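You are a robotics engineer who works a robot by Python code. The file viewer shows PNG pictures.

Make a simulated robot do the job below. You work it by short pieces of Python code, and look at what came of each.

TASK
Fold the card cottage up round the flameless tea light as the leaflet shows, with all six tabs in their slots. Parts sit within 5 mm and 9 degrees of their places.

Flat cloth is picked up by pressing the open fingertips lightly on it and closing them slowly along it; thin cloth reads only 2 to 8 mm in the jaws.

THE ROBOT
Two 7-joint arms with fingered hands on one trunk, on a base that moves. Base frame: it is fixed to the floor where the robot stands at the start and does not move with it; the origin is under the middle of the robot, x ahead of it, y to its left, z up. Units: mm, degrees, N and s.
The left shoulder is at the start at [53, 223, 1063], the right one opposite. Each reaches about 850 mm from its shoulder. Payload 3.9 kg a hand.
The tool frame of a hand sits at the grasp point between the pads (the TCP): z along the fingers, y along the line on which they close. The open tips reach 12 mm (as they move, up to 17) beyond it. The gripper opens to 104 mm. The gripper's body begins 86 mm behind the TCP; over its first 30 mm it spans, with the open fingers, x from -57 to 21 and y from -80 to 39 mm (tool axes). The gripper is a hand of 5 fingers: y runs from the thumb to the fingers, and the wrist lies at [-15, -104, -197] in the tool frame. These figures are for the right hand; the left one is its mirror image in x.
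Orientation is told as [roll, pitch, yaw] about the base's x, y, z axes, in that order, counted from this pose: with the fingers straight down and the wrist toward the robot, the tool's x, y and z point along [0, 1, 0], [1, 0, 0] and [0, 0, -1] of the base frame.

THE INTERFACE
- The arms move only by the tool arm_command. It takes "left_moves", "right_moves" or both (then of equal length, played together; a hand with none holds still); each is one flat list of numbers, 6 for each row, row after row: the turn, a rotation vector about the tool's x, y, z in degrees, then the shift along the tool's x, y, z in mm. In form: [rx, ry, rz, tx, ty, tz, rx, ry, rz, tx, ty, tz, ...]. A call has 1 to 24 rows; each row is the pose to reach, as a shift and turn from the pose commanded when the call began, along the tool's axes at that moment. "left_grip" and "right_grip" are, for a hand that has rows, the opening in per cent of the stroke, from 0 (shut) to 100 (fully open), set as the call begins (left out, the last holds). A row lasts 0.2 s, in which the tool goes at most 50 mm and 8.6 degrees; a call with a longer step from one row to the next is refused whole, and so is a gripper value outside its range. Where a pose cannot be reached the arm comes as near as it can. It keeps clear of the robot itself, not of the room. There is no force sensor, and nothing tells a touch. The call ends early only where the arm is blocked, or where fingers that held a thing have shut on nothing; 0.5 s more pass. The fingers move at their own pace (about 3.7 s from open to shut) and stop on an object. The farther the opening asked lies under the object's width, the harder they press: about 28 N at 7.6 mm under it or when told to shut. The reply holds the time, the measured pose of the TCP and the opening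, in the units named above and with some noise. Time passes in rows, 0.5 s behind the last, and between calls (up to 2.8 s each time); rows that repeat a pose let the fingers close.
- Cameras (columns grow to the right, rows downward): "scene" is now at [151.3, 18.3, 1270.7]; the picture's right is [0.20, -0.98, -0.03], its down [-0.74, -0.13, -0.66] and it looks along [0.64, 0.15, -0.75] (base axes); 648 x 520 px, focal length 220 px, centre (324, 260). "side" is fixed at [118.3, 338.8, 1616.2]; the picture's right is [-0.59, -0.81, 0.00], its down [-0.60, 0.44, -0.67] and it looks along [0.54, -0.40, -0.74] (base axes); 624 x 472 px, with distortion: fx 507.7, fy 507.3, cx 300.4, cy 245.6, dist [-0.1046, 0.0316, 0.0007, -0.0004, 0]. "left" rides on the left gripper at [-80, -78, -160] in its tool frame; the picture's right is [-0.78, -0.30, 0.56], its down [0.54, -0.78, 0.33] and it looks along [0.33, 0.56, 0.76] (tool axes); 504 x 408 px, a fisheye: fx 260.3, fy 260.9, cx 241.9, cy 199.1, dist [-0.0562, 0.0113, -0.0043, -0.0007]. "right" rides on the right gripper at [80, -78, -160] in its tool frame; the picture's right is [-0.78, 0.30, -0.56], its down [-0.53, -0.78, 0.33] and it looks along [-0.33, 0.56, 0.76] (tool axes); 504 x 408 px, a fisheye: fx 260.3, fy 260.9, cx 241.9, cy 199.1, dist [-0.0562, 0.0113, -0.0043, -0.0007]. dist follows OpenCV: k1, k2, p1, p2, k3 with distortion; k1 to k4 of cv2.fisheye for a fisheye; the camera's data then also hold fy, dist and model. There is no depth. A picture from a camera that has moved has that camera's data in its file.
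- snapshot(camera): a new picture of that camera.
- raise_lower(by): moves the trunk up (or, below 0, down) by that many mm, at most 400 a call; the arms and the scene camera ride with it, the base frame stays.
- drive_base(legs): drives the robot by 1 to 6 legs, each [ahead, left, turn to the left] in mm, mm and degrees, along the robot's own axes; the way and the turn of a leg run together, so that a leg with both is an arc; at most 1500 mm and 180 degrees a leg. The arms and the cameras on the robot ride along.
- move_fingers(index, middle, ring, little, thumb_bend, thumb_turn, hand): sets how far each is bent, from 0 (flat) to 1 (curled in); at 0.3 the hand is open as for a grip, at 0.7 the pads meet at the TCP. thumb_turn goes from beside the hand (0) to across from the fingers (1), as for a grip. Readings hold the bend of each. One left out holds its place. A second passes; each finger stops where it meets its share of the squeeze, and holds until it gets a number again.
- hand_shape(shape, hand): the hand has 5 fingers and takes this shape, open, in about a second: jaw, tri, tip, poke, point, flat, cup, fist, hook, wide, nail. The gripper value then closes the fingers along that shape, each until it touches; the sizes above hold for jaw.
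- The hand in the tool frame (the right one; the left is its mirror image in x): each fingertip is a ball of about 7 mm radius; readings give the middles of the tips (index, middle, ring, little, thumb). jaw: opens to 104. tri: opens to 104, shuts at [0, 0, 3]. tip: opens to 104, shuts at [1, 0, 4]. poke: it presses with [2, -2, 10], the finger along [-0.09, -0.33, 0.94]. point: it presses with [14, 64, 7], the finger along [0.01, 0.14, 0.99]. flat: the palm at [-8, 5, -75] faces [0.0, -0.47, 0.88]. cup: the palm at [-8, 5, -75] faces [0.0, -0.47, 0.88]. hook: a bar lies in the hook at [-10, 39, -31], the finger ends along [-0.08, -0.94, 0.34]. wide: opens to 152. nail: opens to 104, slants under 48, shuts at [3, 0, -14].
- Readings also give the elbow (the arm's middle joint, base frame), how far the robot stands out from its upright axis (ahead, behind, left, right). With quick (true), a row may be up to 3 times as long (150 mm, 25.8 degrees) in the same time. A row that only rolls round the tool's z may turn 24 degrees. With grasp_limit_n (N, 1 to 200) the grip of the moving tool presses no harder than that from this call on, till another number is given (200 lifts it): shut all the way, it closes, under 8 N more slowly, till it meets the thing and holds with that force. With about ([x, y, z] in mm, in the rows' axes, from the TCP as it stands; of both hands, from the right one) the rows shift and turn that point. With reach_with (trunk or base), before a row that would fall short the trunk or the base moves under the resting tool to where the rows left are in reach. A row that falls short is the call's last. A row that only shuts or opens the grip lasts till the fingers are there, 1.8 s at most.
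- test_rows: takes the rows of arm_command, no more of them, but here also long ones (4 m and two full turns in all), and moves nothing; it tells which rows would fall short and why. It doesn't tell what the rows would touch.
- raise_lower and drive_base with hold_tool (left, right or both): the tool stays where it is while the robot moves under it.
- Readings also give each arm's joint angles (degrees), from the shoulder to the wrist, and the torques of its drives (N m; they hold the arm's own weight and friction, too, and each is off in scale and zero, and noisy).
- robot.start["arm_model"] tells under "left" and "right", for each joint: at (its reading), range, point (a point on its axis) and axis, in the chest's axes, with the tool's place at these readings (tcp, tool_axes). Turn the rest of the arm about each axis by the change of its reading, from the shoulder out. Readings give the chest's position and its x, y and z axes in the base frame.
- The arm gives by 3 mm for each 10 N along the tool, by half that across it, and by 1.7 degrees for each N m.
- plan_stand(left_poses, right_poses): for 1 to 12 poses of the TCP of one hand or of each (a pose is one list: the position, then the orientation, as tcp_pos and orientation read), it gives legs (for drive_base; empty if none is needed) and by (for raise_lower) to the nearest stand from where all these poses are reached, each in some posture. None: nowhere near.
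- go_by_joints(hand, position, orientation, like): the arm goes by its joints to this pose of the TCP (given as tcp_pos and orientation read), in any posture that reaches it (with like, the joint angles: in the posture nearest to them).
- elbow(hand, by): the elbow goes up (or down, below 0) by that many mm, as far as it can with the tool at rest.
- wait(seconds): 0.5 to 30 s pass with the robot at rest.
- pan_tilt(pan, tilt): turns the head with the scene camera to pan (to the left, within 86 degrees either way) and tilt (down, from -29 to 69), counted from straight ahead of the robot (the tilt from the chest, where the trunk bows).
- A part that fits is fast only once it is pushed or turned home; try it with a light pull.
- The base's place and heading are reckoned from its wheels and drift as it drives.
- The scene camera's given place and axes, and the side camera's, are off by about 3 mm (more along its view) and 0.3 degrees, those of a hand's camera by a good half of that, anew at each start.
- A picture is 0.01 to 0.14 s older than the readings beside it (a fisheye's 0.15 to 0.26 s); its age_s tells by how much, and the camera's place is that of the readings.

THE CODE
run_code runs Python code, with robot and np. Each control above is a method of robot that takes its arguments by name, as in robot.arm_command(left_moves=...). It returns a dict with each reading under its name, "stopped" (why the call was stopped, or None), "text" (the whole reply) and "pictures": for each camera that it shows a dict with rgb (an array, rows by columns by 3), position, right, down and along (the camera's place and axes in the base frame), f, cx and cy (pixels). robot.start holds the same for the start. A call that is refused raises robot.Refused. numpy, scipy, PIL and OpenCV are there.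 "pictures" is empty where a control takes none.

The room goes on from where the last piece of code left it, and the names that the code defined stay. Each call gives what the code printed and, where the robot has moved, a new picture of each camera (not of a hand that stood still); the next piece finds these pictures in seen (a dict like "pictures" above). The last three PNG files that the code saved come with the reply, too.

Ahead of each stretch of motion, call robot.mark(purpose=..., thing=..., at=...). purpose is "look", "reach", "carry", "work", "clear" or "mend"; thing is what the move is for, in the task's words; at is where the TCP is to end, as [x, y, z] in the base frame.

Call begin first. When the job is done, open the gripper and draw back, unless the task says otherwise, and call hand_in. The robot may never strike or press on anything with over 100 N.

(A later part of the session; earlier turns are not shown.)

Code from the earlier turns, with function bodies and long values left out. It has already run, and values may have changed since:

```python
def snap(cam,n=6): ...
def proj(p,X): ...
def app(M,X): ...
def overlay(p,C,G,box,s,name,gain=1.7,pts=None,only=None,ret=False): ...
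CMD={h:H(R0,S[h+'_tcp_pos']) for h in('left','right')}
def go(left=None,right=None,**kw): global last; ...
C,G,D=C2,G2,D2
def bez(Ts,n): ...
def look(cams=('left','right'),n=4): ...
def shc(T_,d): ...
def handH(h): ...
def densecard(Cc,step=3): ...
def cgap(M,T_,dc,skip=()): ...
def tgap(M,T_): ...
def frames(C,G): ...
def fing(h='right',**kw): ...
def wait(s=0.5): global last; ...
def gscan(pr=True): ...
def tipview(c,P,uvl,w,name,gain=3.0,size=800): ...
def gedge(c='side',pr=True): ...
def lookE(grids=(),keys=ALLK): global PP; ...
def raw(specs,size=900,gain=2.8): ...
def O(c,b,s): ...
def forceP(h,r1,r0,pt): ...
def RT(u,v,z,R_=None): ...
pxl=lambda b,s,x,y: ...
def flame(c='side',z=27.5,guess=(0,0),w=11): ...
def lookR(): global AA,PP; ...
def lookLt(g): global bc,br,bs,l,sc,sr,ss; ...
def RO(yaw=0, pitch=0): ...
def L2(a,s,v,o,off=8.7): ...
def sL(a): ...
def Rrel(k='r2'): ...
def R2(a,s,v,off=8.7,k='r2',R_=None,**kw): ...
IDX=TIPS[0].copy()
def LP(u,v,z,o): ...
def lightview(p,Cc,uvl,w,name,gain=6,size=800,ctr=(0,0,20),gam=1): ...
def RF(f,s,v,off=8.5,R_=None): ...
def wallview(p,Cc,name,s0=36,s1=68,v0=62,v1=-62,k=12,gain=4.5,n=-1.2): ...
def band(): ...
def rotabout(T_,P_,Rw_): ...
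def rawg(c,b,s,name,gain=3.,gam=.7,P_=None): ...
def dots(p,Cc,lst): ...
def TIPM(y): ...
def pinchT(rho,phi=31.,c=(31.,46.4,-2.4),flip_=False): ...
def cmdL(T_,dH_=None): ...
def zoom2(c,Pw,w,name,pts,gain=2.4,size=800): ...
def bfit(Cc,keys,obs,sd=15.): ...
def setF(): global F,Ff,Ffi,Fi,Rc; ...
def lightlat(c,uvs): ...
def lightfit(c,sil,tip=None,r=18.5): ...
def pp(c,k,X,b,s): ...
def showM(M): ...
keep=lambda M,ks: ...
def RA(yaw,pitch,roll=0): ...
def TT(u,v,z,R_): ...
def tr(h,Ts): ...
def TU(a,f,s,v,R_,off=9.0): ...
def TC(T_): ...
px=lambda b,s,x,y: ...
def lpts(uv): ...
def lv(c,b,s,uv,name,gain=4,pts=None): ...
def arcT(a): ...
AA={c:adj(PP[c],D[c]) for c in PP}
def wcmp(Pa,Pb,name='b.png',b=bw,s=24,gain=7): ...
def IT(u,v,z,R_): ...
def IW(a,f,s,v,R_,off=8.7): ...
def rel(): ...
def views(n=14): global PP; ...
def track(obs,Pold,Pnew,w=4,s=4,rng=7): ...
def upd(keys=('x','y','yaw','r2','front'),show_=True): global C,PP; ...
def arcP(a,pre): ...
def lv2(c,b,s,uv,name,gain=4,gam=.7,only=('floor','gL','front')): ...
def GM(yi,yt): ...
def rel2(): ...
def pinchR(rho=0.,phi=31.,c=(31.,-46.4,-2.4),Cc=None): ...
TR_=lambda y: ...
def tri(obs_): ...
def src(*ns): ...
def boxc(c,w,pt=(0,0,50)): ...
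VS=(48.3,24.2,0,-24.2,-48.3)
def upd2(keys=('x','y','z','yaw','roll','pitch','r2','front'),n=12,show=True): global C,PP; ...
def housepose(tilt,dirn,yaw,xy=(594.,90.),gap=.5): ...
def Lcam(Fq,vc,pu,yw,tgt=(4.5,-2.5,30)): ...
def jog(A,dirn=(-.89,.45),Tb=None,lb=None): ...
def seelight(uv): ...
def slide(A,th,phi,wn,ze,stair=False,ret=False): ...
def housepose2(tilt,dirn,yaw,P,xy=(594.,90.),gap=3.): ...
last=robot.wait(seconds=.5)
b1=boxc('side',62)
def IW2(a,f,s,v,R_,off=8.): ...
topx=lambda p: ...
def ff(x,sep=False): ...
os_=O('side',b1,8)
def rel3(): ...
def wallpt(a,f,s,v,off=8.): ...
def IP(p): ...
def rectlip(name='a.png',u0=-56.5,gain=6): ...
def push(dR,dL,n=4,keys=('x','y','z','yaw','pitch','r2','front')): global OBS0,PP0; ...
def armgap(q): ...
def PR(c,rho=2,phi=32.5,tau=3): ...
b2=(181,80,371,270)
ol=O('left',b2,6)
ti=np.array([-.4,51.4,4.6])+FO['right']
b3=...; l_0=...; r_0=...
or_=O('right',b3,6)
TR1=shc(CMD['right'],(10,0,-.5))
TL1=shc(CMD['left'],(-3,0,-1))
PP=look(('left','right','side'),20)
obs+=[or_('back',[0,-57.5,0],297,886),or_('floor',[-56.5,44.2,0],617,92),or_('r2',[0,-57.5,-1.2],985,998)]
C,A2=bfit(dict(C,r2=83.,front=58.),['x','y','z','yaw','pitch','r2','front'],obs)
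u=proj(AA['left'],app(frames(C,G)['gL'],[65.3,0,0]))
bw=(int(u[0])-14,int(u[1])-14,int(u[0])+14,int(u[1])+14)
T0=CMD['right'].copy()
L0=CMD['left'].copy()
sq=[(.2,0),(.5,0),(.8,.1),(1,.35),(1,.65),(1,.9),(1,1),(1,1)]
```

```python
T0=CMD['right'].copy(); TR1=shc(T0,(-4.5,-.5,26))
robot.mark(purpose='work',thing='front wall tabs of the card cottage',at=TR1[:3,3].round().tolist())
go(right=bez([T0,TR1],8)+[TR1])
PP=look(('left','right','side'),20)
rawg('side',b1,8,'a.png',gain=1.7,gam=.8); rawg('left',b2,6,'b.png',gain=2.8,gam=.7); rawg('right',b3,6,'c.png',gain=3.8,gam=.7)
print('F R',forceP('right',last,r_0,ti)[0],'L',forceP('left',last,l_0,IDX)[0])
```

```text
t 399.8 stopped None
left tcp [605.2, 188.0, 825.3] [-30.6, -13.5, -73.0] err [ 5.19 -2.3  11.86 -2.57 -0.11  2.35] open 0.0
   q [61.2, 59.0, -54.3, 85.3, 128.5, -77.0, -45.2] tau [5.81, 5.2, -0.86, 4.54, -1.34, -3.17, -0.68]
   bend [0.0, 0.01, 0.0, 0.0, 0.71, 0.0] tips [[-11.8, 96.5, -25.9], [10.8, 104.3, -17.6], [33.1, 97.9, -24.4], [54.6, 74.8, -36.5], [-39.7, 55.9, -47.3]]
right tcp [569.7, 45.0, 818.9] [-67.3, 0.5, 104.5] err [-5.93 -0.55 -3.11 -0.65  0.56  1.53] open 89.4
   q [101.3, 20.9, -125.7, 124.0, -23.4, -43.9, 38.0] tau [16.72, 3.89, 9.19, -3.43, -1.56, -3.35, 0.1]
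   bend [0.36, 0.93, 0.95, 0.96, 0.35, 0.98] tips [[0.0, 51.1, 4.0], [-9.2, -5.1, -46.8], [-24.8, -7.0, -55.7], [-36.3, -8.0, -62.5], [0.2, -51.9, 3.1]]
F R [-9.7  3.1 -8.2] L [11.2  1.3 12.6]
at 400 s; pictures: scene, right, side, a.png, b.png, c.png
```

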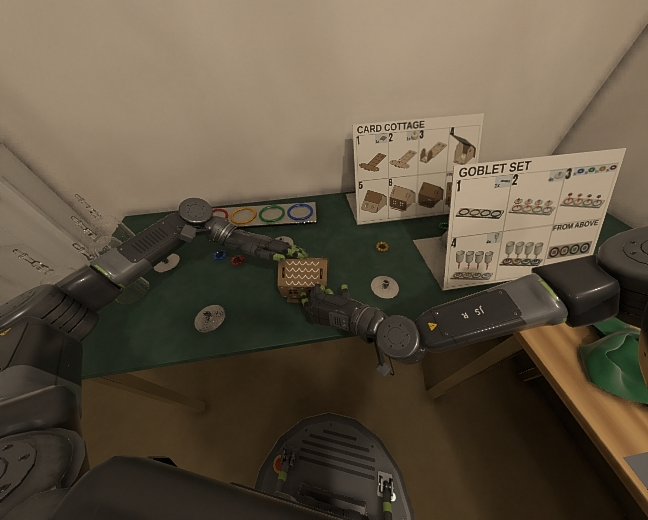

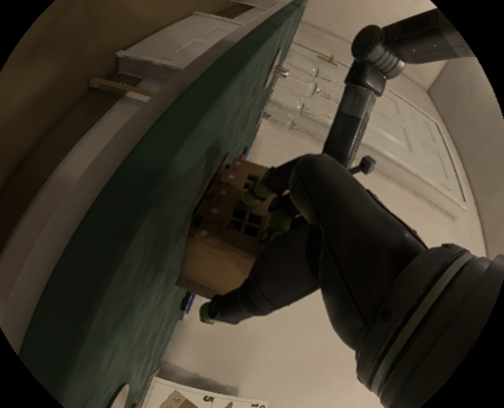

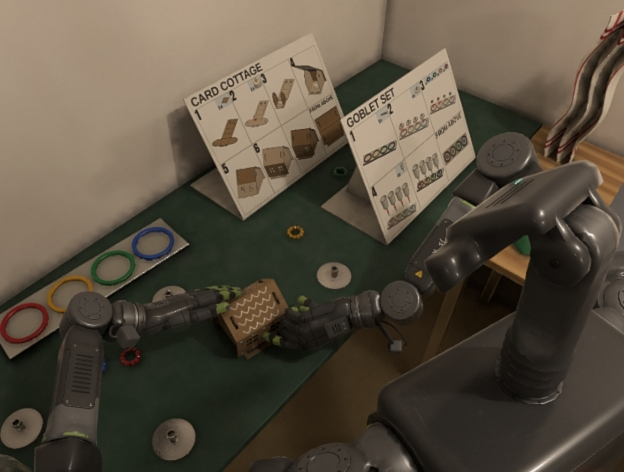

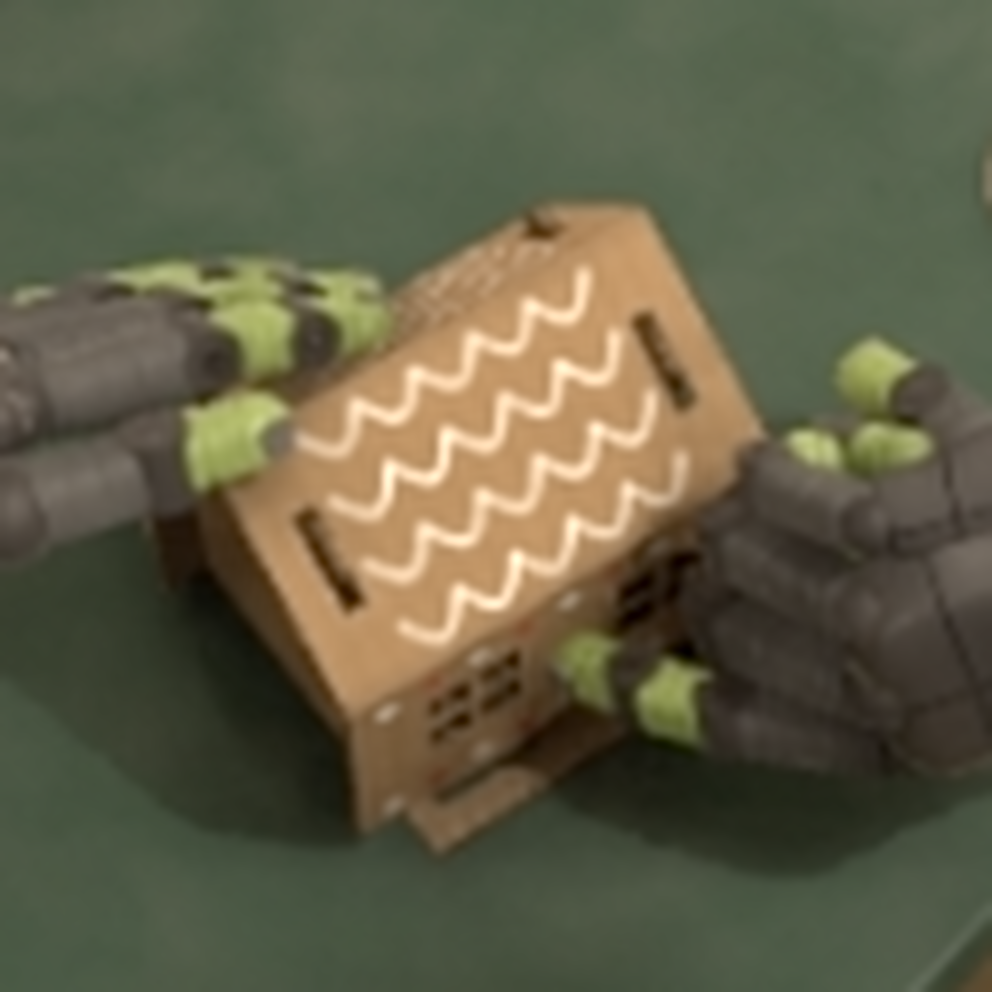

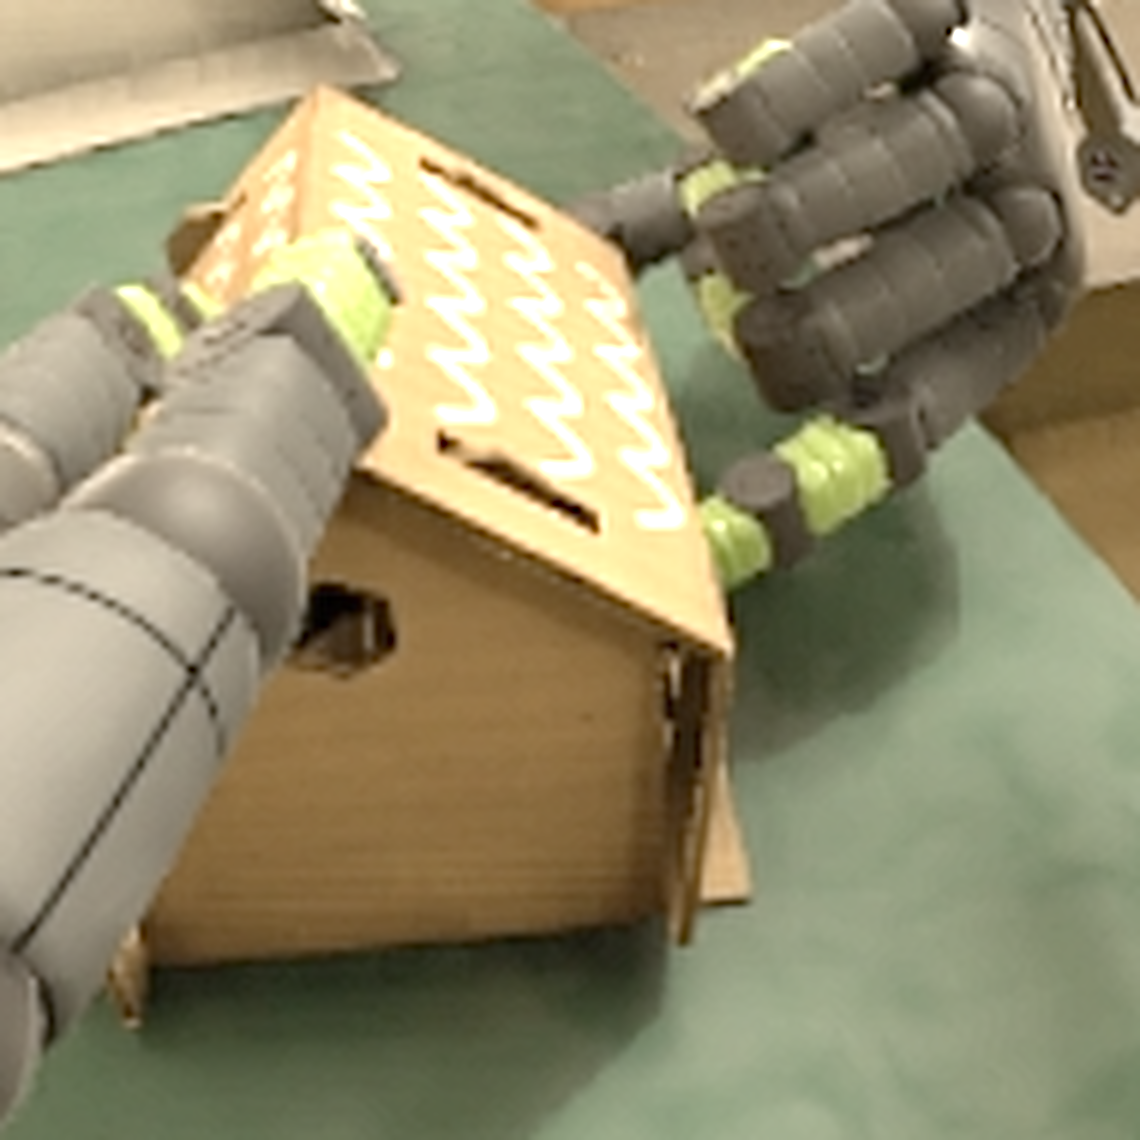

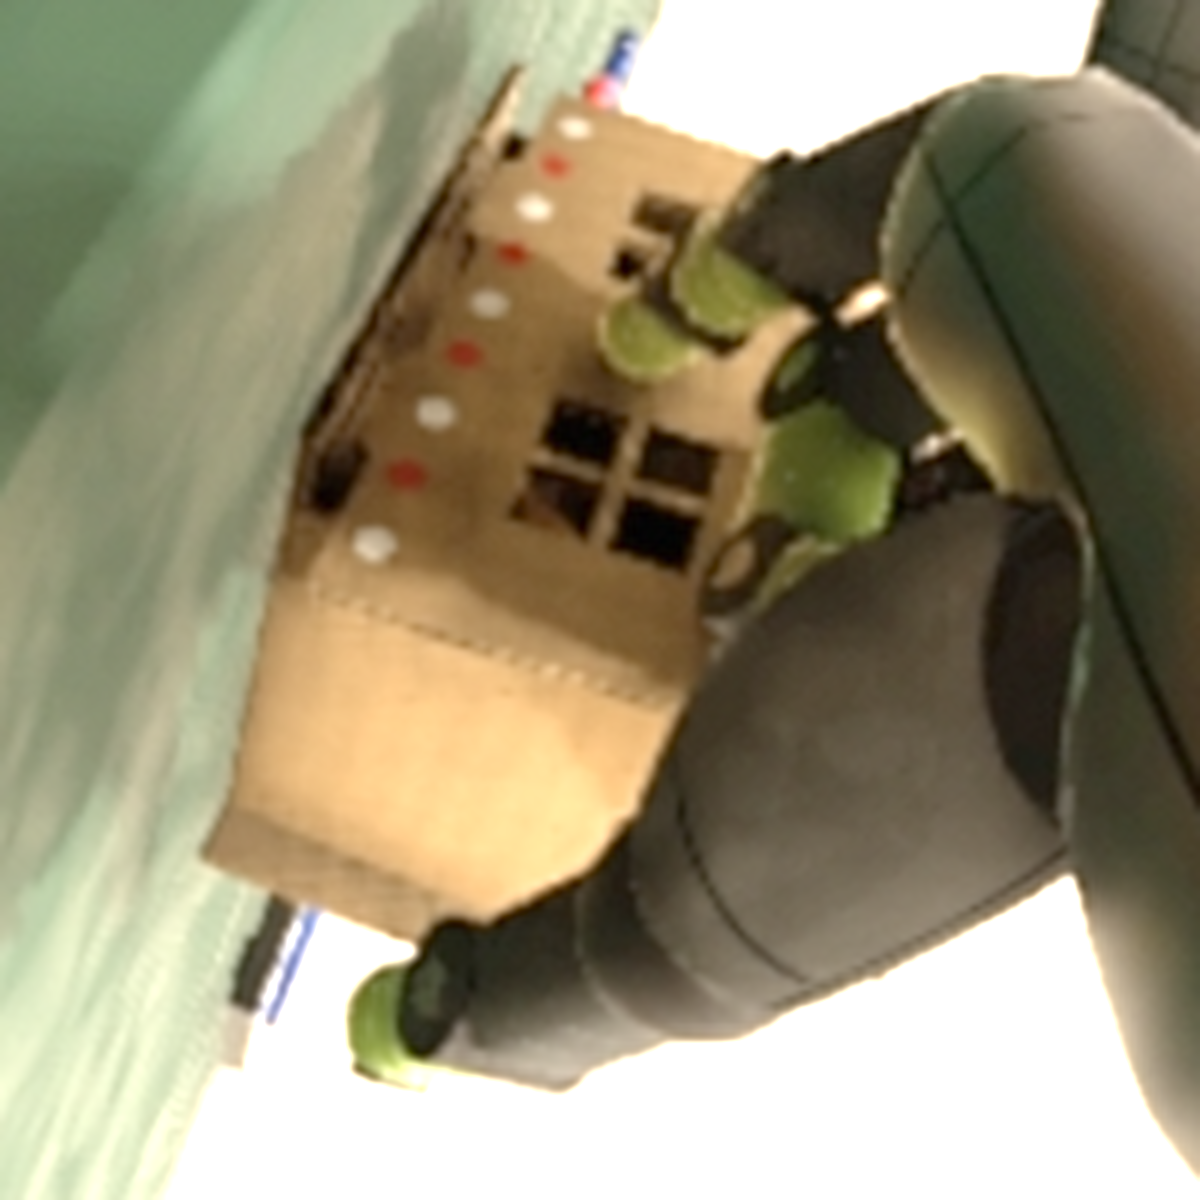

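```python
import inspect
for c in ('side','left','right'): AA[c]=snap(c) if 'n' not in inspect.signature(snap).parameters else snap(c)
rawg('side',b1,8,'a.png',gain=1.7,gam=.8); rawg('left',b2,5,'b.png',gain=2.2,gam=.7); rawg('right',b3,5,'c.png',gain=2.6,gam=.7)
```

```text
at 400 s; pictures: a.png, b.png, c.png
```

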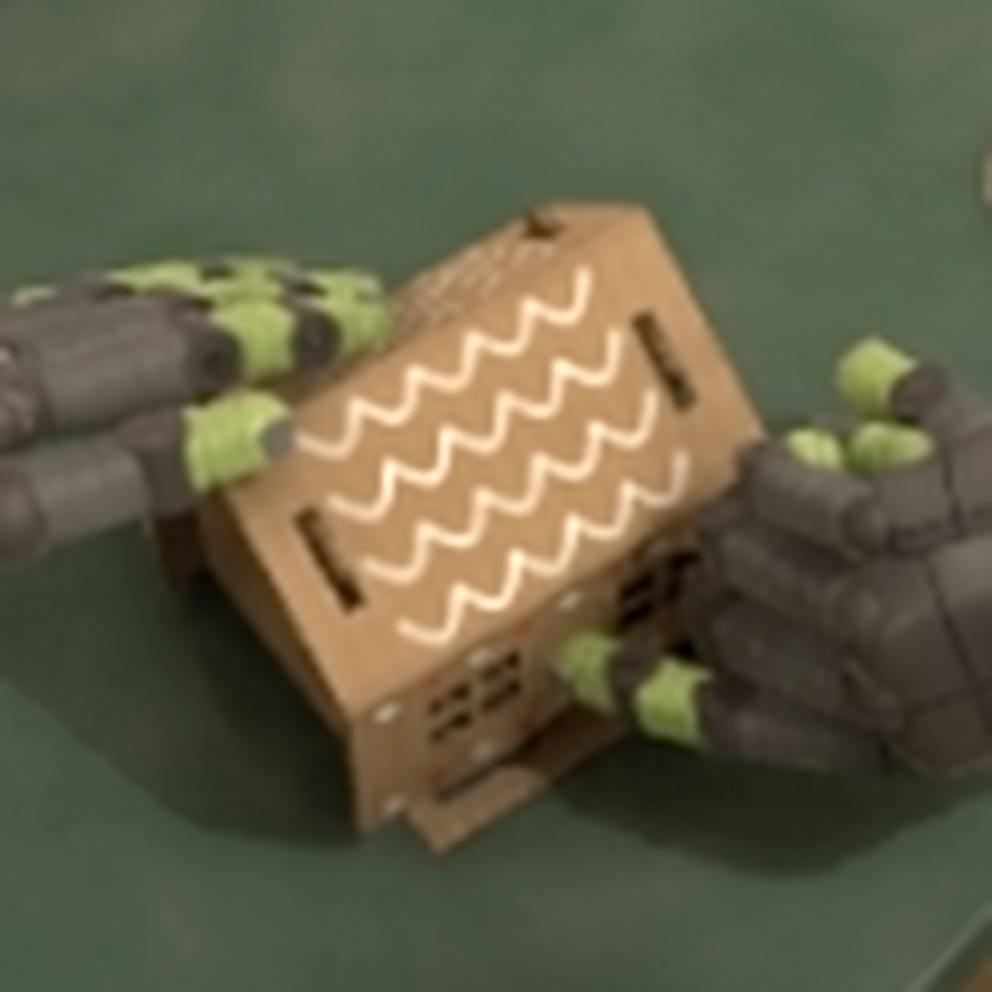

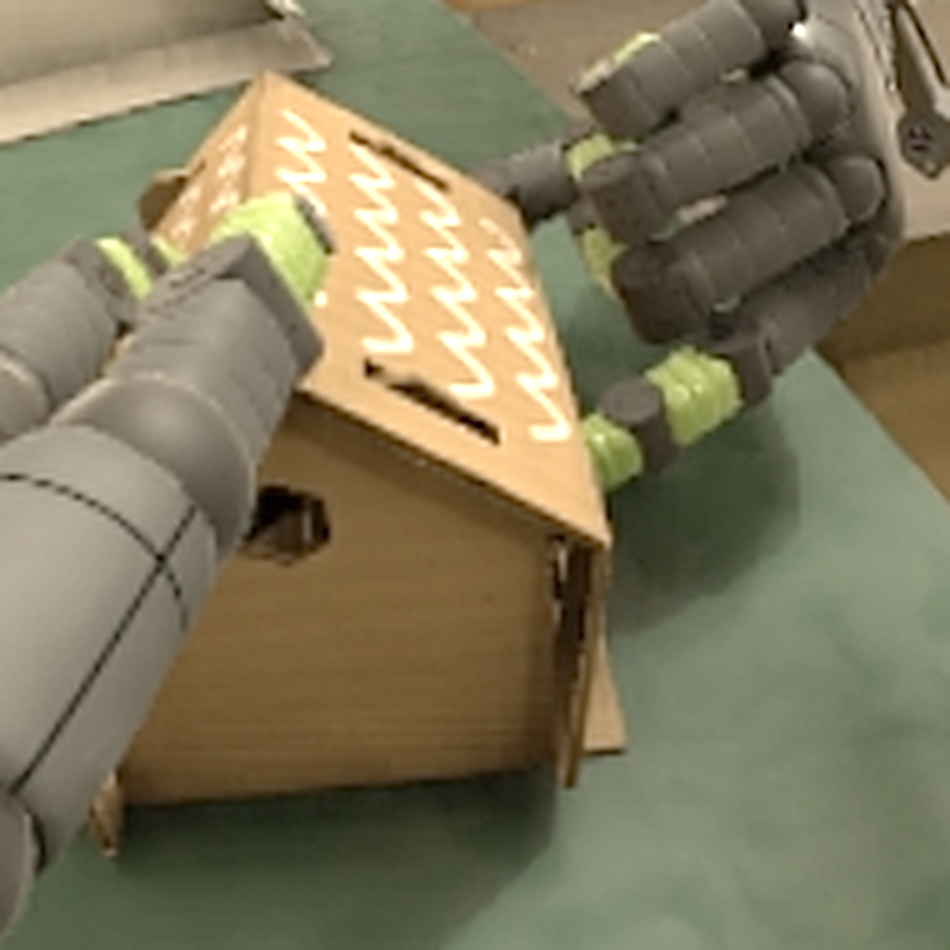

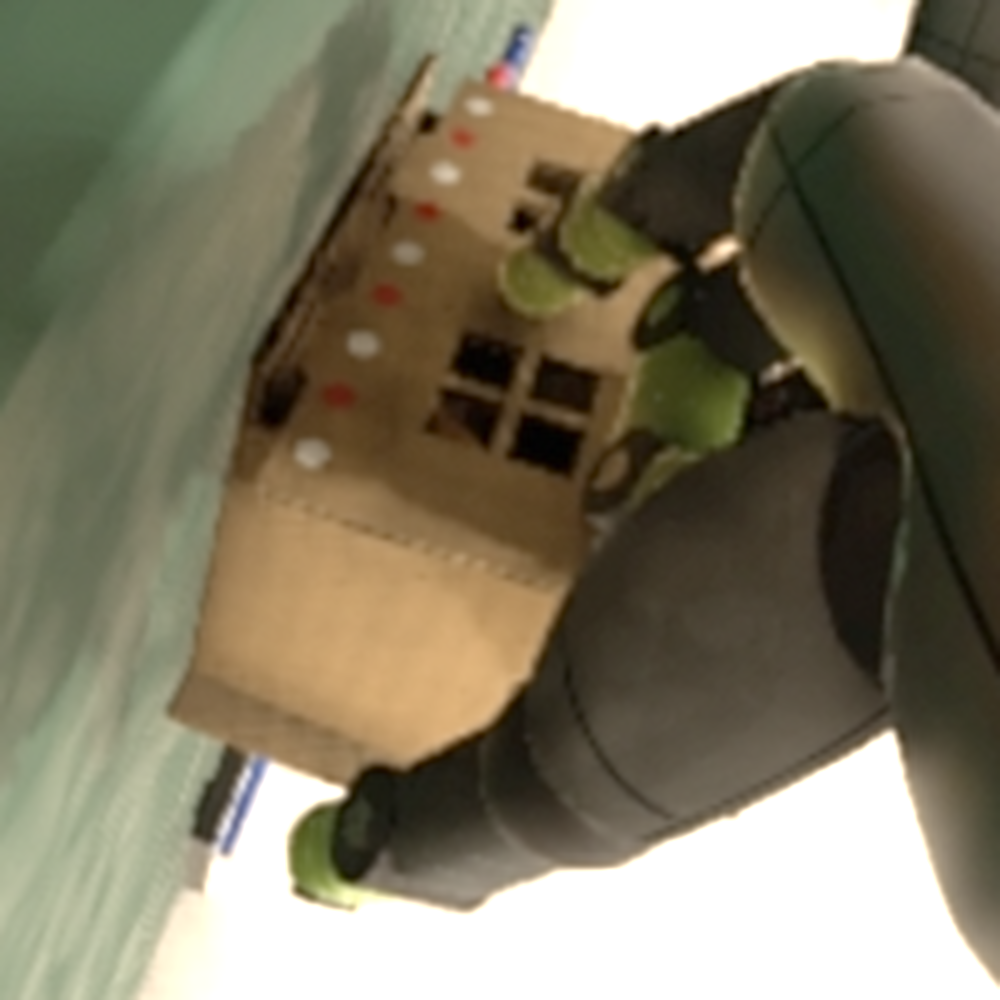

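```python
PP=look(('left','right','side'),16)
s_=O('side',b1,8); l_=O('left',b2,5); r_=O('right',b3,5)
obs=[s_('front',[6.7,48.3,-1.2],386,712),s_('front',[6.7,24.2,-1.2],481,655),s_('front',[6.7,0,-1.2],570,601),s_('front',[52.8,48.3,-1.2],395,804),s_('front',[52.8,24.2,-1.2],486,750),
s_('r2',[0,-57.5,-1.2],646,205),s_('floor',[-56.5,44.2,1.2],438,852),
r_('front',[52.8,48.3,-1.2],479,106),r_('front',[52.8,24.2,-1.2],444,173),r_('front',[52.8,0,-1.2],406,252),r_('front',[52.8,-24.2,-1.2],362,343),r_('front',[52.8,-48.3,-1.2],311,454),
r_('back',[0,-57.5,0],170,714),r_('floor',[-56.5,44.2,0],432,55),
l_('gL',[66.3,0,-1.2],289,524),l_('front',[58.6,57.5,0],571,787),l_('back',[0,57.5,0],110,853),l_('r2',[62.3,57.5,0],606,545),l_('floor',[-56.5,44.2,1.2],626,750),l_('r2',[0,-57.5,-1.2],268,70)]
C,A2=bfit(dict(C,pitch=0,z=785.57),['x','y','z','yaw','pitch','r2','front'],obs); setF(); AA.update(A2)
OBS0=obs; PP0=PP
rel3()
overlay(AA['left'],C,G,b2,5,'b.png',2.4); overlay(AA['right'],C,G,b3,5,'c.png',3); rectlip(u0=-45);
```

```text
{'x': 612.1, 'y': 96.7, 'z': 784.9, 'yaw': 1.2, 'pitch': -0.6, 'r2': 83.8, 'front': 55.8} [ 0.2 -0.2 -0.3 -0.2 -0.2 -0.4  0.1  0.  -0.3 -0.1 -0.1  0.7  0.3  0.1 -0.   0.   0.3  0.1  0.2  0.1  0.   0.4 -0.  -0.4  0.5  0.2 -0.8 -0.6 -0.4  0.1  0.3
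  0.4  0.4 -0.2 -0.1  0.  -0.1 -0.6  0.1  0.1]
R idx on wall [29.1  0.3 -8.7] floor [-55.    0.3  35.6] cmd [-45.   -2.1  33.6] | L [[40.2, 5.8, -7.0], [16.0, -1.6, -7.9], [73.8, 47.7, -5.0]]
tab tip [-42.6   0.    4.1] F R [-9.5  3.5 -8.2] L [11.2  0.7 12.6]
at 400 s; pictures: b.png, c.png, a.png
```

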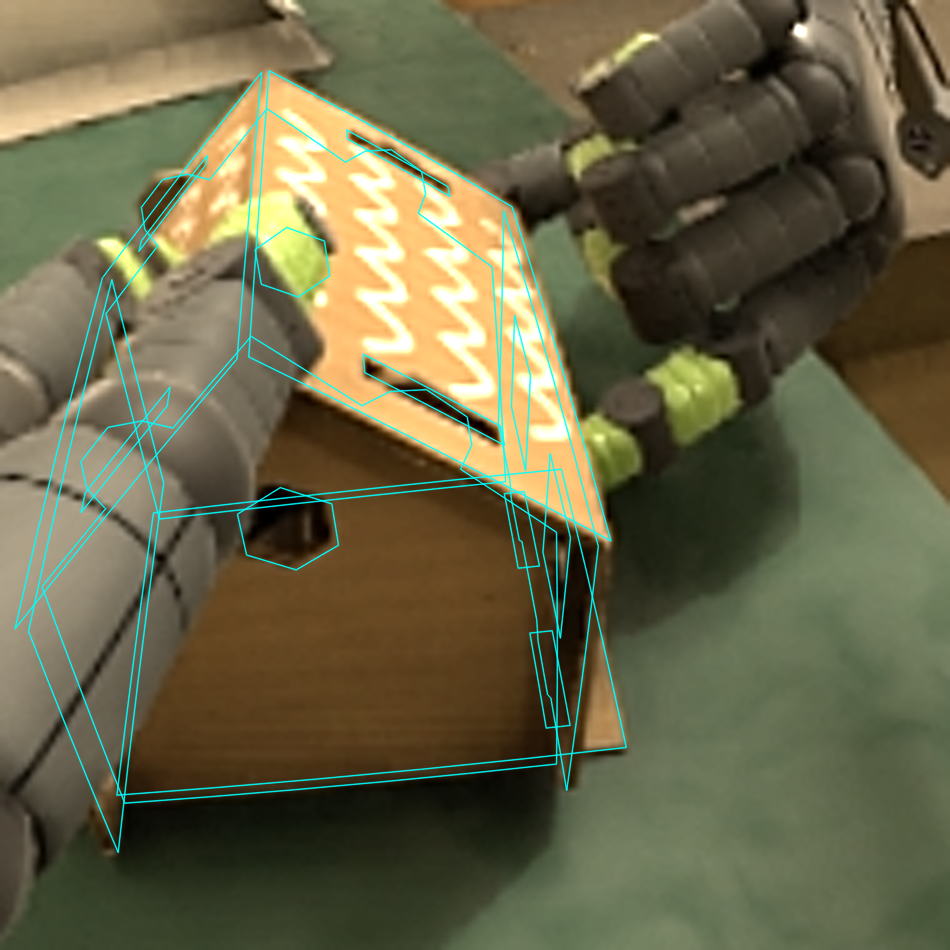

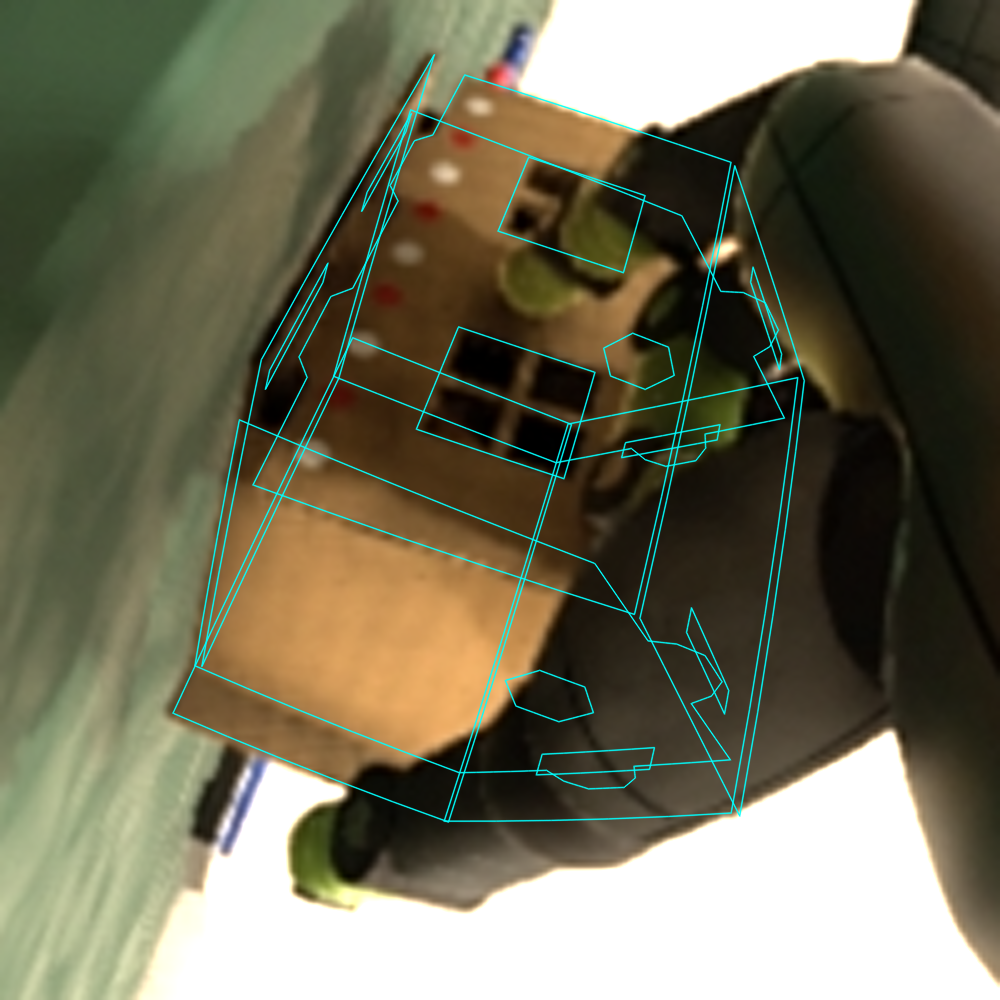

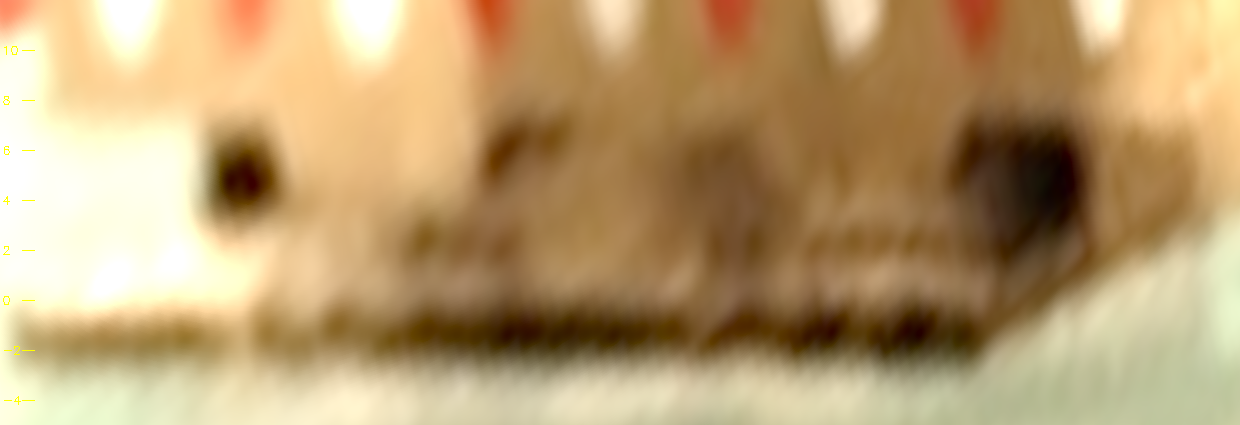

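```python
T0=CMD['right'].copy()
Ts=[shc(T0,(3.5*min(1,a*1.5),0,-15*a)) for a in (.12,.3,.5,.7,.88,1,1)]
robot.mark(purpose='work',thing='front wall tabs into the floor slots',at=Ts[-1][:3,3].round(1).tolist())
go(right=Ts)
upd2(('x','y','z','yaw','pitch','r2','front'),n=16,show=False); rel3()
rawg('left',b2,5,'b.png',gain=2.4,gam=.7); rawg('right',b3,5,'c.png',gain=3,gam=.7); rectlip(u0=-45);
```

```text
t 401.7 stopped None
left tcp [604.7, 187.7, 825.5] [-30.6, -13.5, -73.0] err [ 4.69 -2.6  12.06 -2.57 -0.11  2.35] open 96.2
   q [61.2, 58.8, -54.4, 85.0, 128.5, -77.1, -45.3] tau [6.25, 4.92, -1.09, 4.73, -1.65, -3.39, -0.66]
   bend [0.0, 0.01, 0.0, 0.0, 0.71, 0.0] tips [[-11.5, 97.7, -24.9], [9.8, 105.5, -20.1], [33.1, 97.9, -24.4], [54.6, 74.8, -36.5], [-39.7, 55.9, -47.3]]
right tcp [571.7, 46.5, 810.4] [-68.3, -0.7, 104.6] err [-7.42  0.87  3.39  0.75 -0.12  1.63] open 88.8
   q [98.7, 21.2, -125.8, 122.0, -27.8, -43.3, 40.0] tau [11.76, 2.59, 5.08, -4.12, 0.1, -2.37, 0.09]
   bend [0.35, 0.93, 0.95, 0.96, 0.35, 0.98] tips [[-0.7, 51.7, 2.3], [-9.2, -5.1, -46.8], [-24.8, -7.0, -55.7], [-36.3, -8.0, -62.5], [0.2, -51.9, 3.1]]
20 pts, max 1.2 {'x': 612.6, 'y': 97.0, 'z': 784.8, 'yaw': 0.9, 'pitch': -0.6, 'r2': 87.7, 'front': 49.2}
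R idx on wall [ 32.9   0.5 -10.2] floor [-55.1   0.5  29. ] cmd [-42.2  -2.5  18.5] | L [[40.7, 4.6, -6.0], [18.7, -1.7, -9.7], [75.0, 47.8, -4.3]]
tab tip [-42.8  -0.    0.7] F R [-11.2   1.3   3.3] L [11.7  0.8 13.8]
at 402 s; pictures: scene, right, left, side, b.png, c.png, a.png
```

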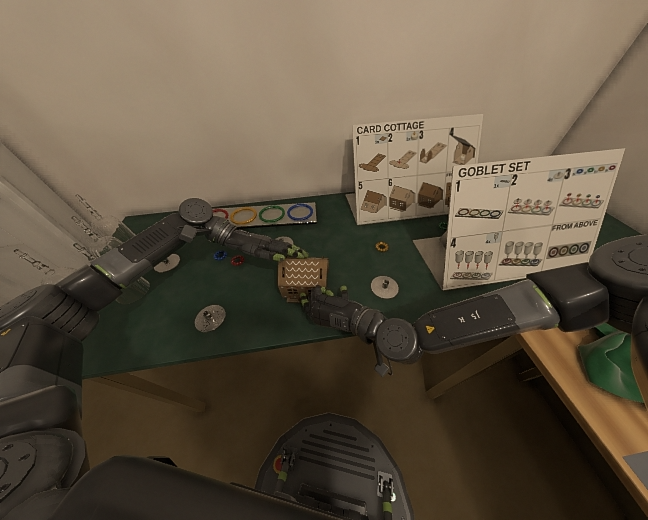

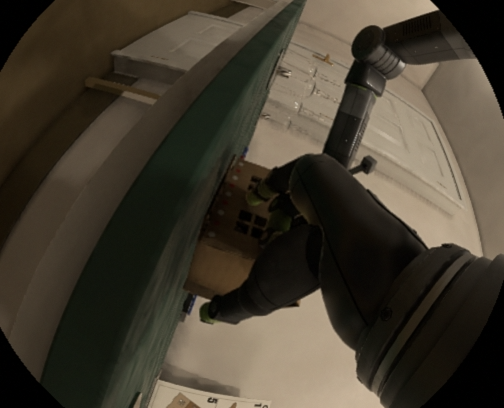

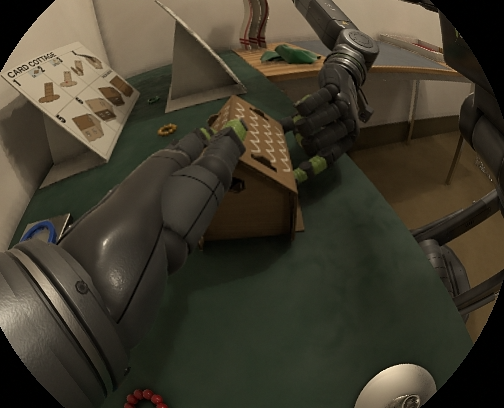

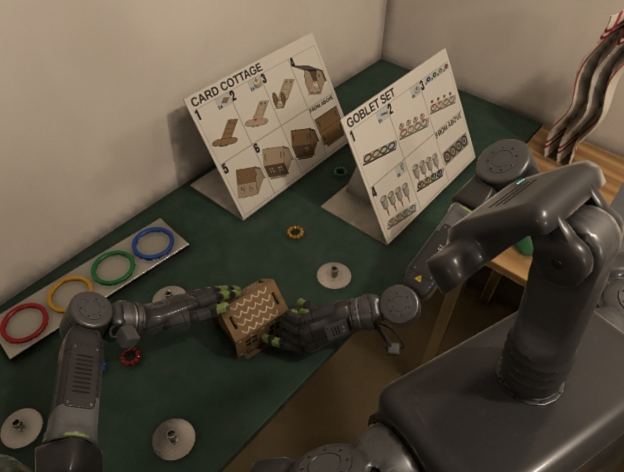

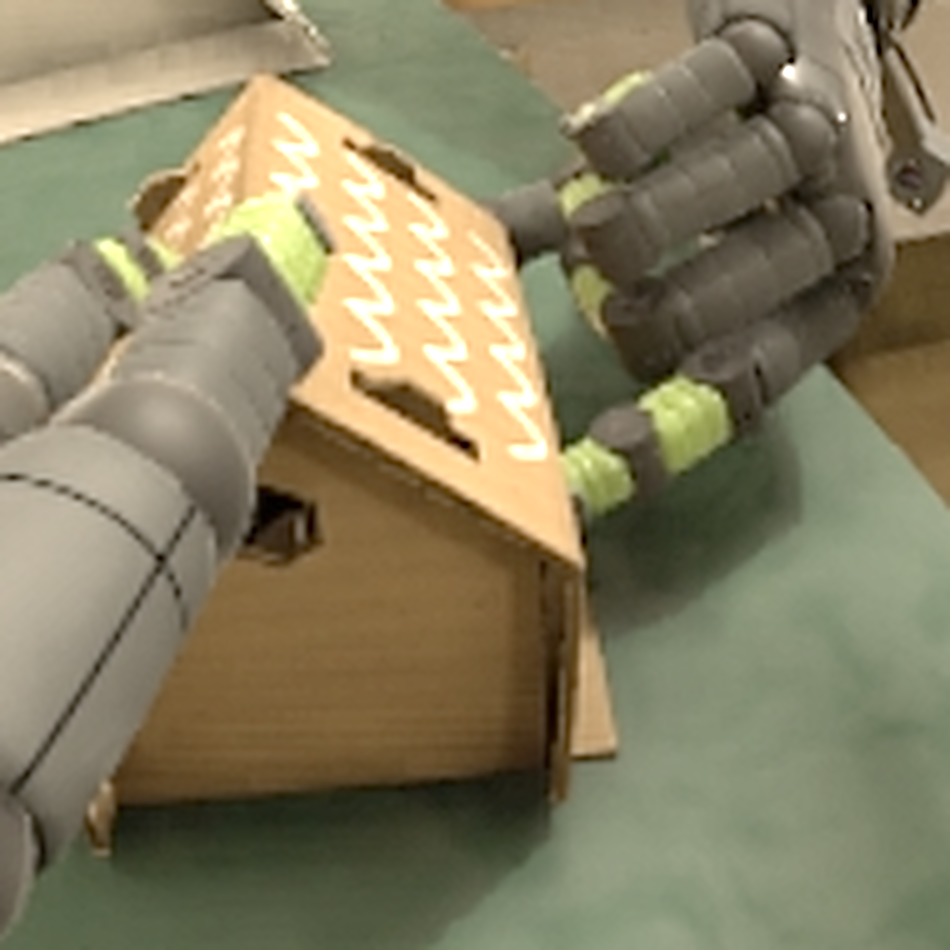

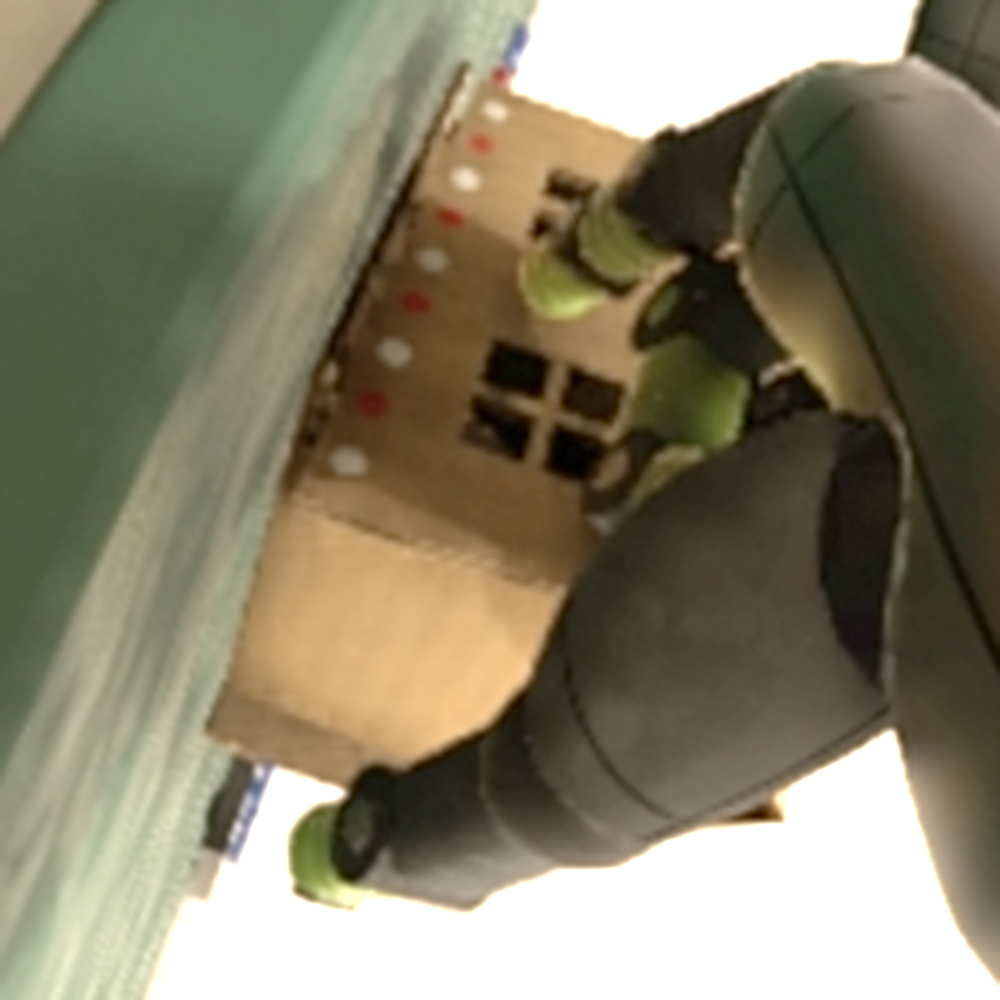

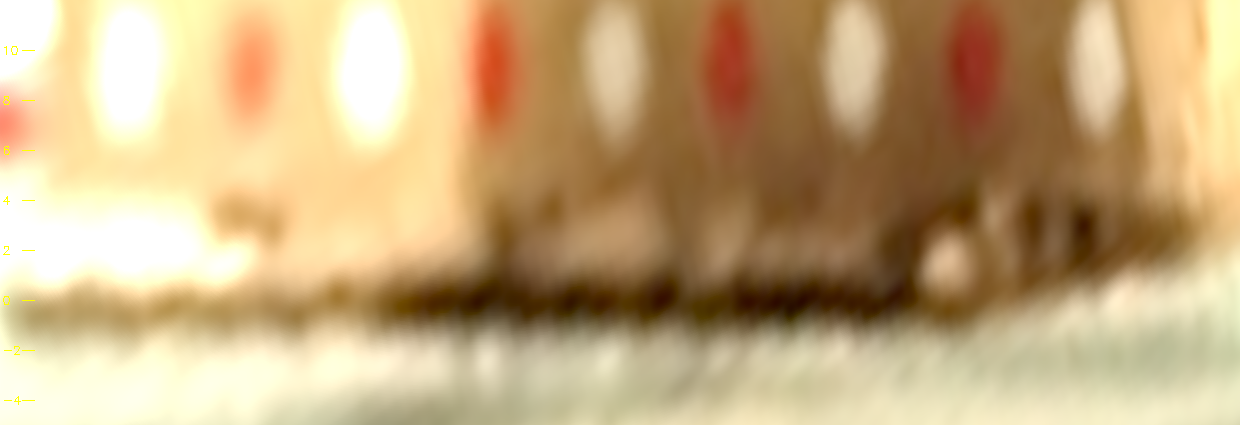

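```python
T0=CMD['right'].copy()
Ts=[shc(T0,(1.5*min(1,a*1.5),0,-9*a)) for a in (.2,.45,.75,1,1)]
go(right=Ts)
upd2(('x','y','z','yaw','pitch','r2','front'),n=16,show=False); rel3()
rawg('left',b2,5,'b.png',gain=2.4,gam=.7); rawg('right',b3,5,'c.png',gain=3,gam=.7); rectlip(u0=-45);
```

```text
t 403.1 stopped None
left tcp [605.0, 187.8, 825.6] [-30.7, -13.5, -72.9] err [ 4.99 -2.5  12.16 -2.59 -0.02  2.43] open 0.0
   q [61.2, 58.8, -54.4, 85.0, 128.5, -77.1, -45.2] tau [5.92, 5.31, -1.2, 4.92, -1.58, -3.49, -0.7]
   bend [0.0, 0.01, 0.0, 0.0, 0.71, 0.0] tips [[-11.5, 96.8, -25.2], [9.8, 105.5, -20.1], [33.1, 97.9, -24.4], [54.6, 74.8, -36.5], [-39.7, 55.9, -47.3]]
right tcp [573.6, 47.3, 801.1] [-68.2, -0.8, 104.6] err [-7.02  1.65  3.09  0.82 -0.    1.63] open 89.5
   q [97.2, 21.2, -125.8, 120.9, -29.2, -43.0, 40.1] tau [12.24, 3.4, 4.55, -4.27, 0.23, -2.45, -0.01]
   bend [0.35, 0.93, 0.95, 0.96, 0.35, 0.98] tips [[0.3, 52.0, 3.1], [-9.2, -5.1, -46.8], [-24.8, -7.0, -55.7], [-36.3, -8.0, -62.5], [0.2, -51.9, 3.1]]
13 pts, max 0.7 {'x': 612.7, 'y': 97.1, 'z': 785.4, 'yaw': 1.2, 'pitch': -1.0, 'r2': 87.4, 'front': 49.7}
R idx on wall [34.5  1.1 -9.9] floor [-54.8   1.1  27.6] cmd [-40.9  -2.4   9.2] | L [[40.4, 5.4, -6.2], [18.3, -1.9, -9.8], [74.5, 47.7, -4.8]]
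tab tip [-42.8  -0.    0.9] F R [-10.7   3.4   3.4] L [12.2  0.5 13.6]
at 403 s; pictures: scene, right, left, side, b.png, c.png, a.png
```

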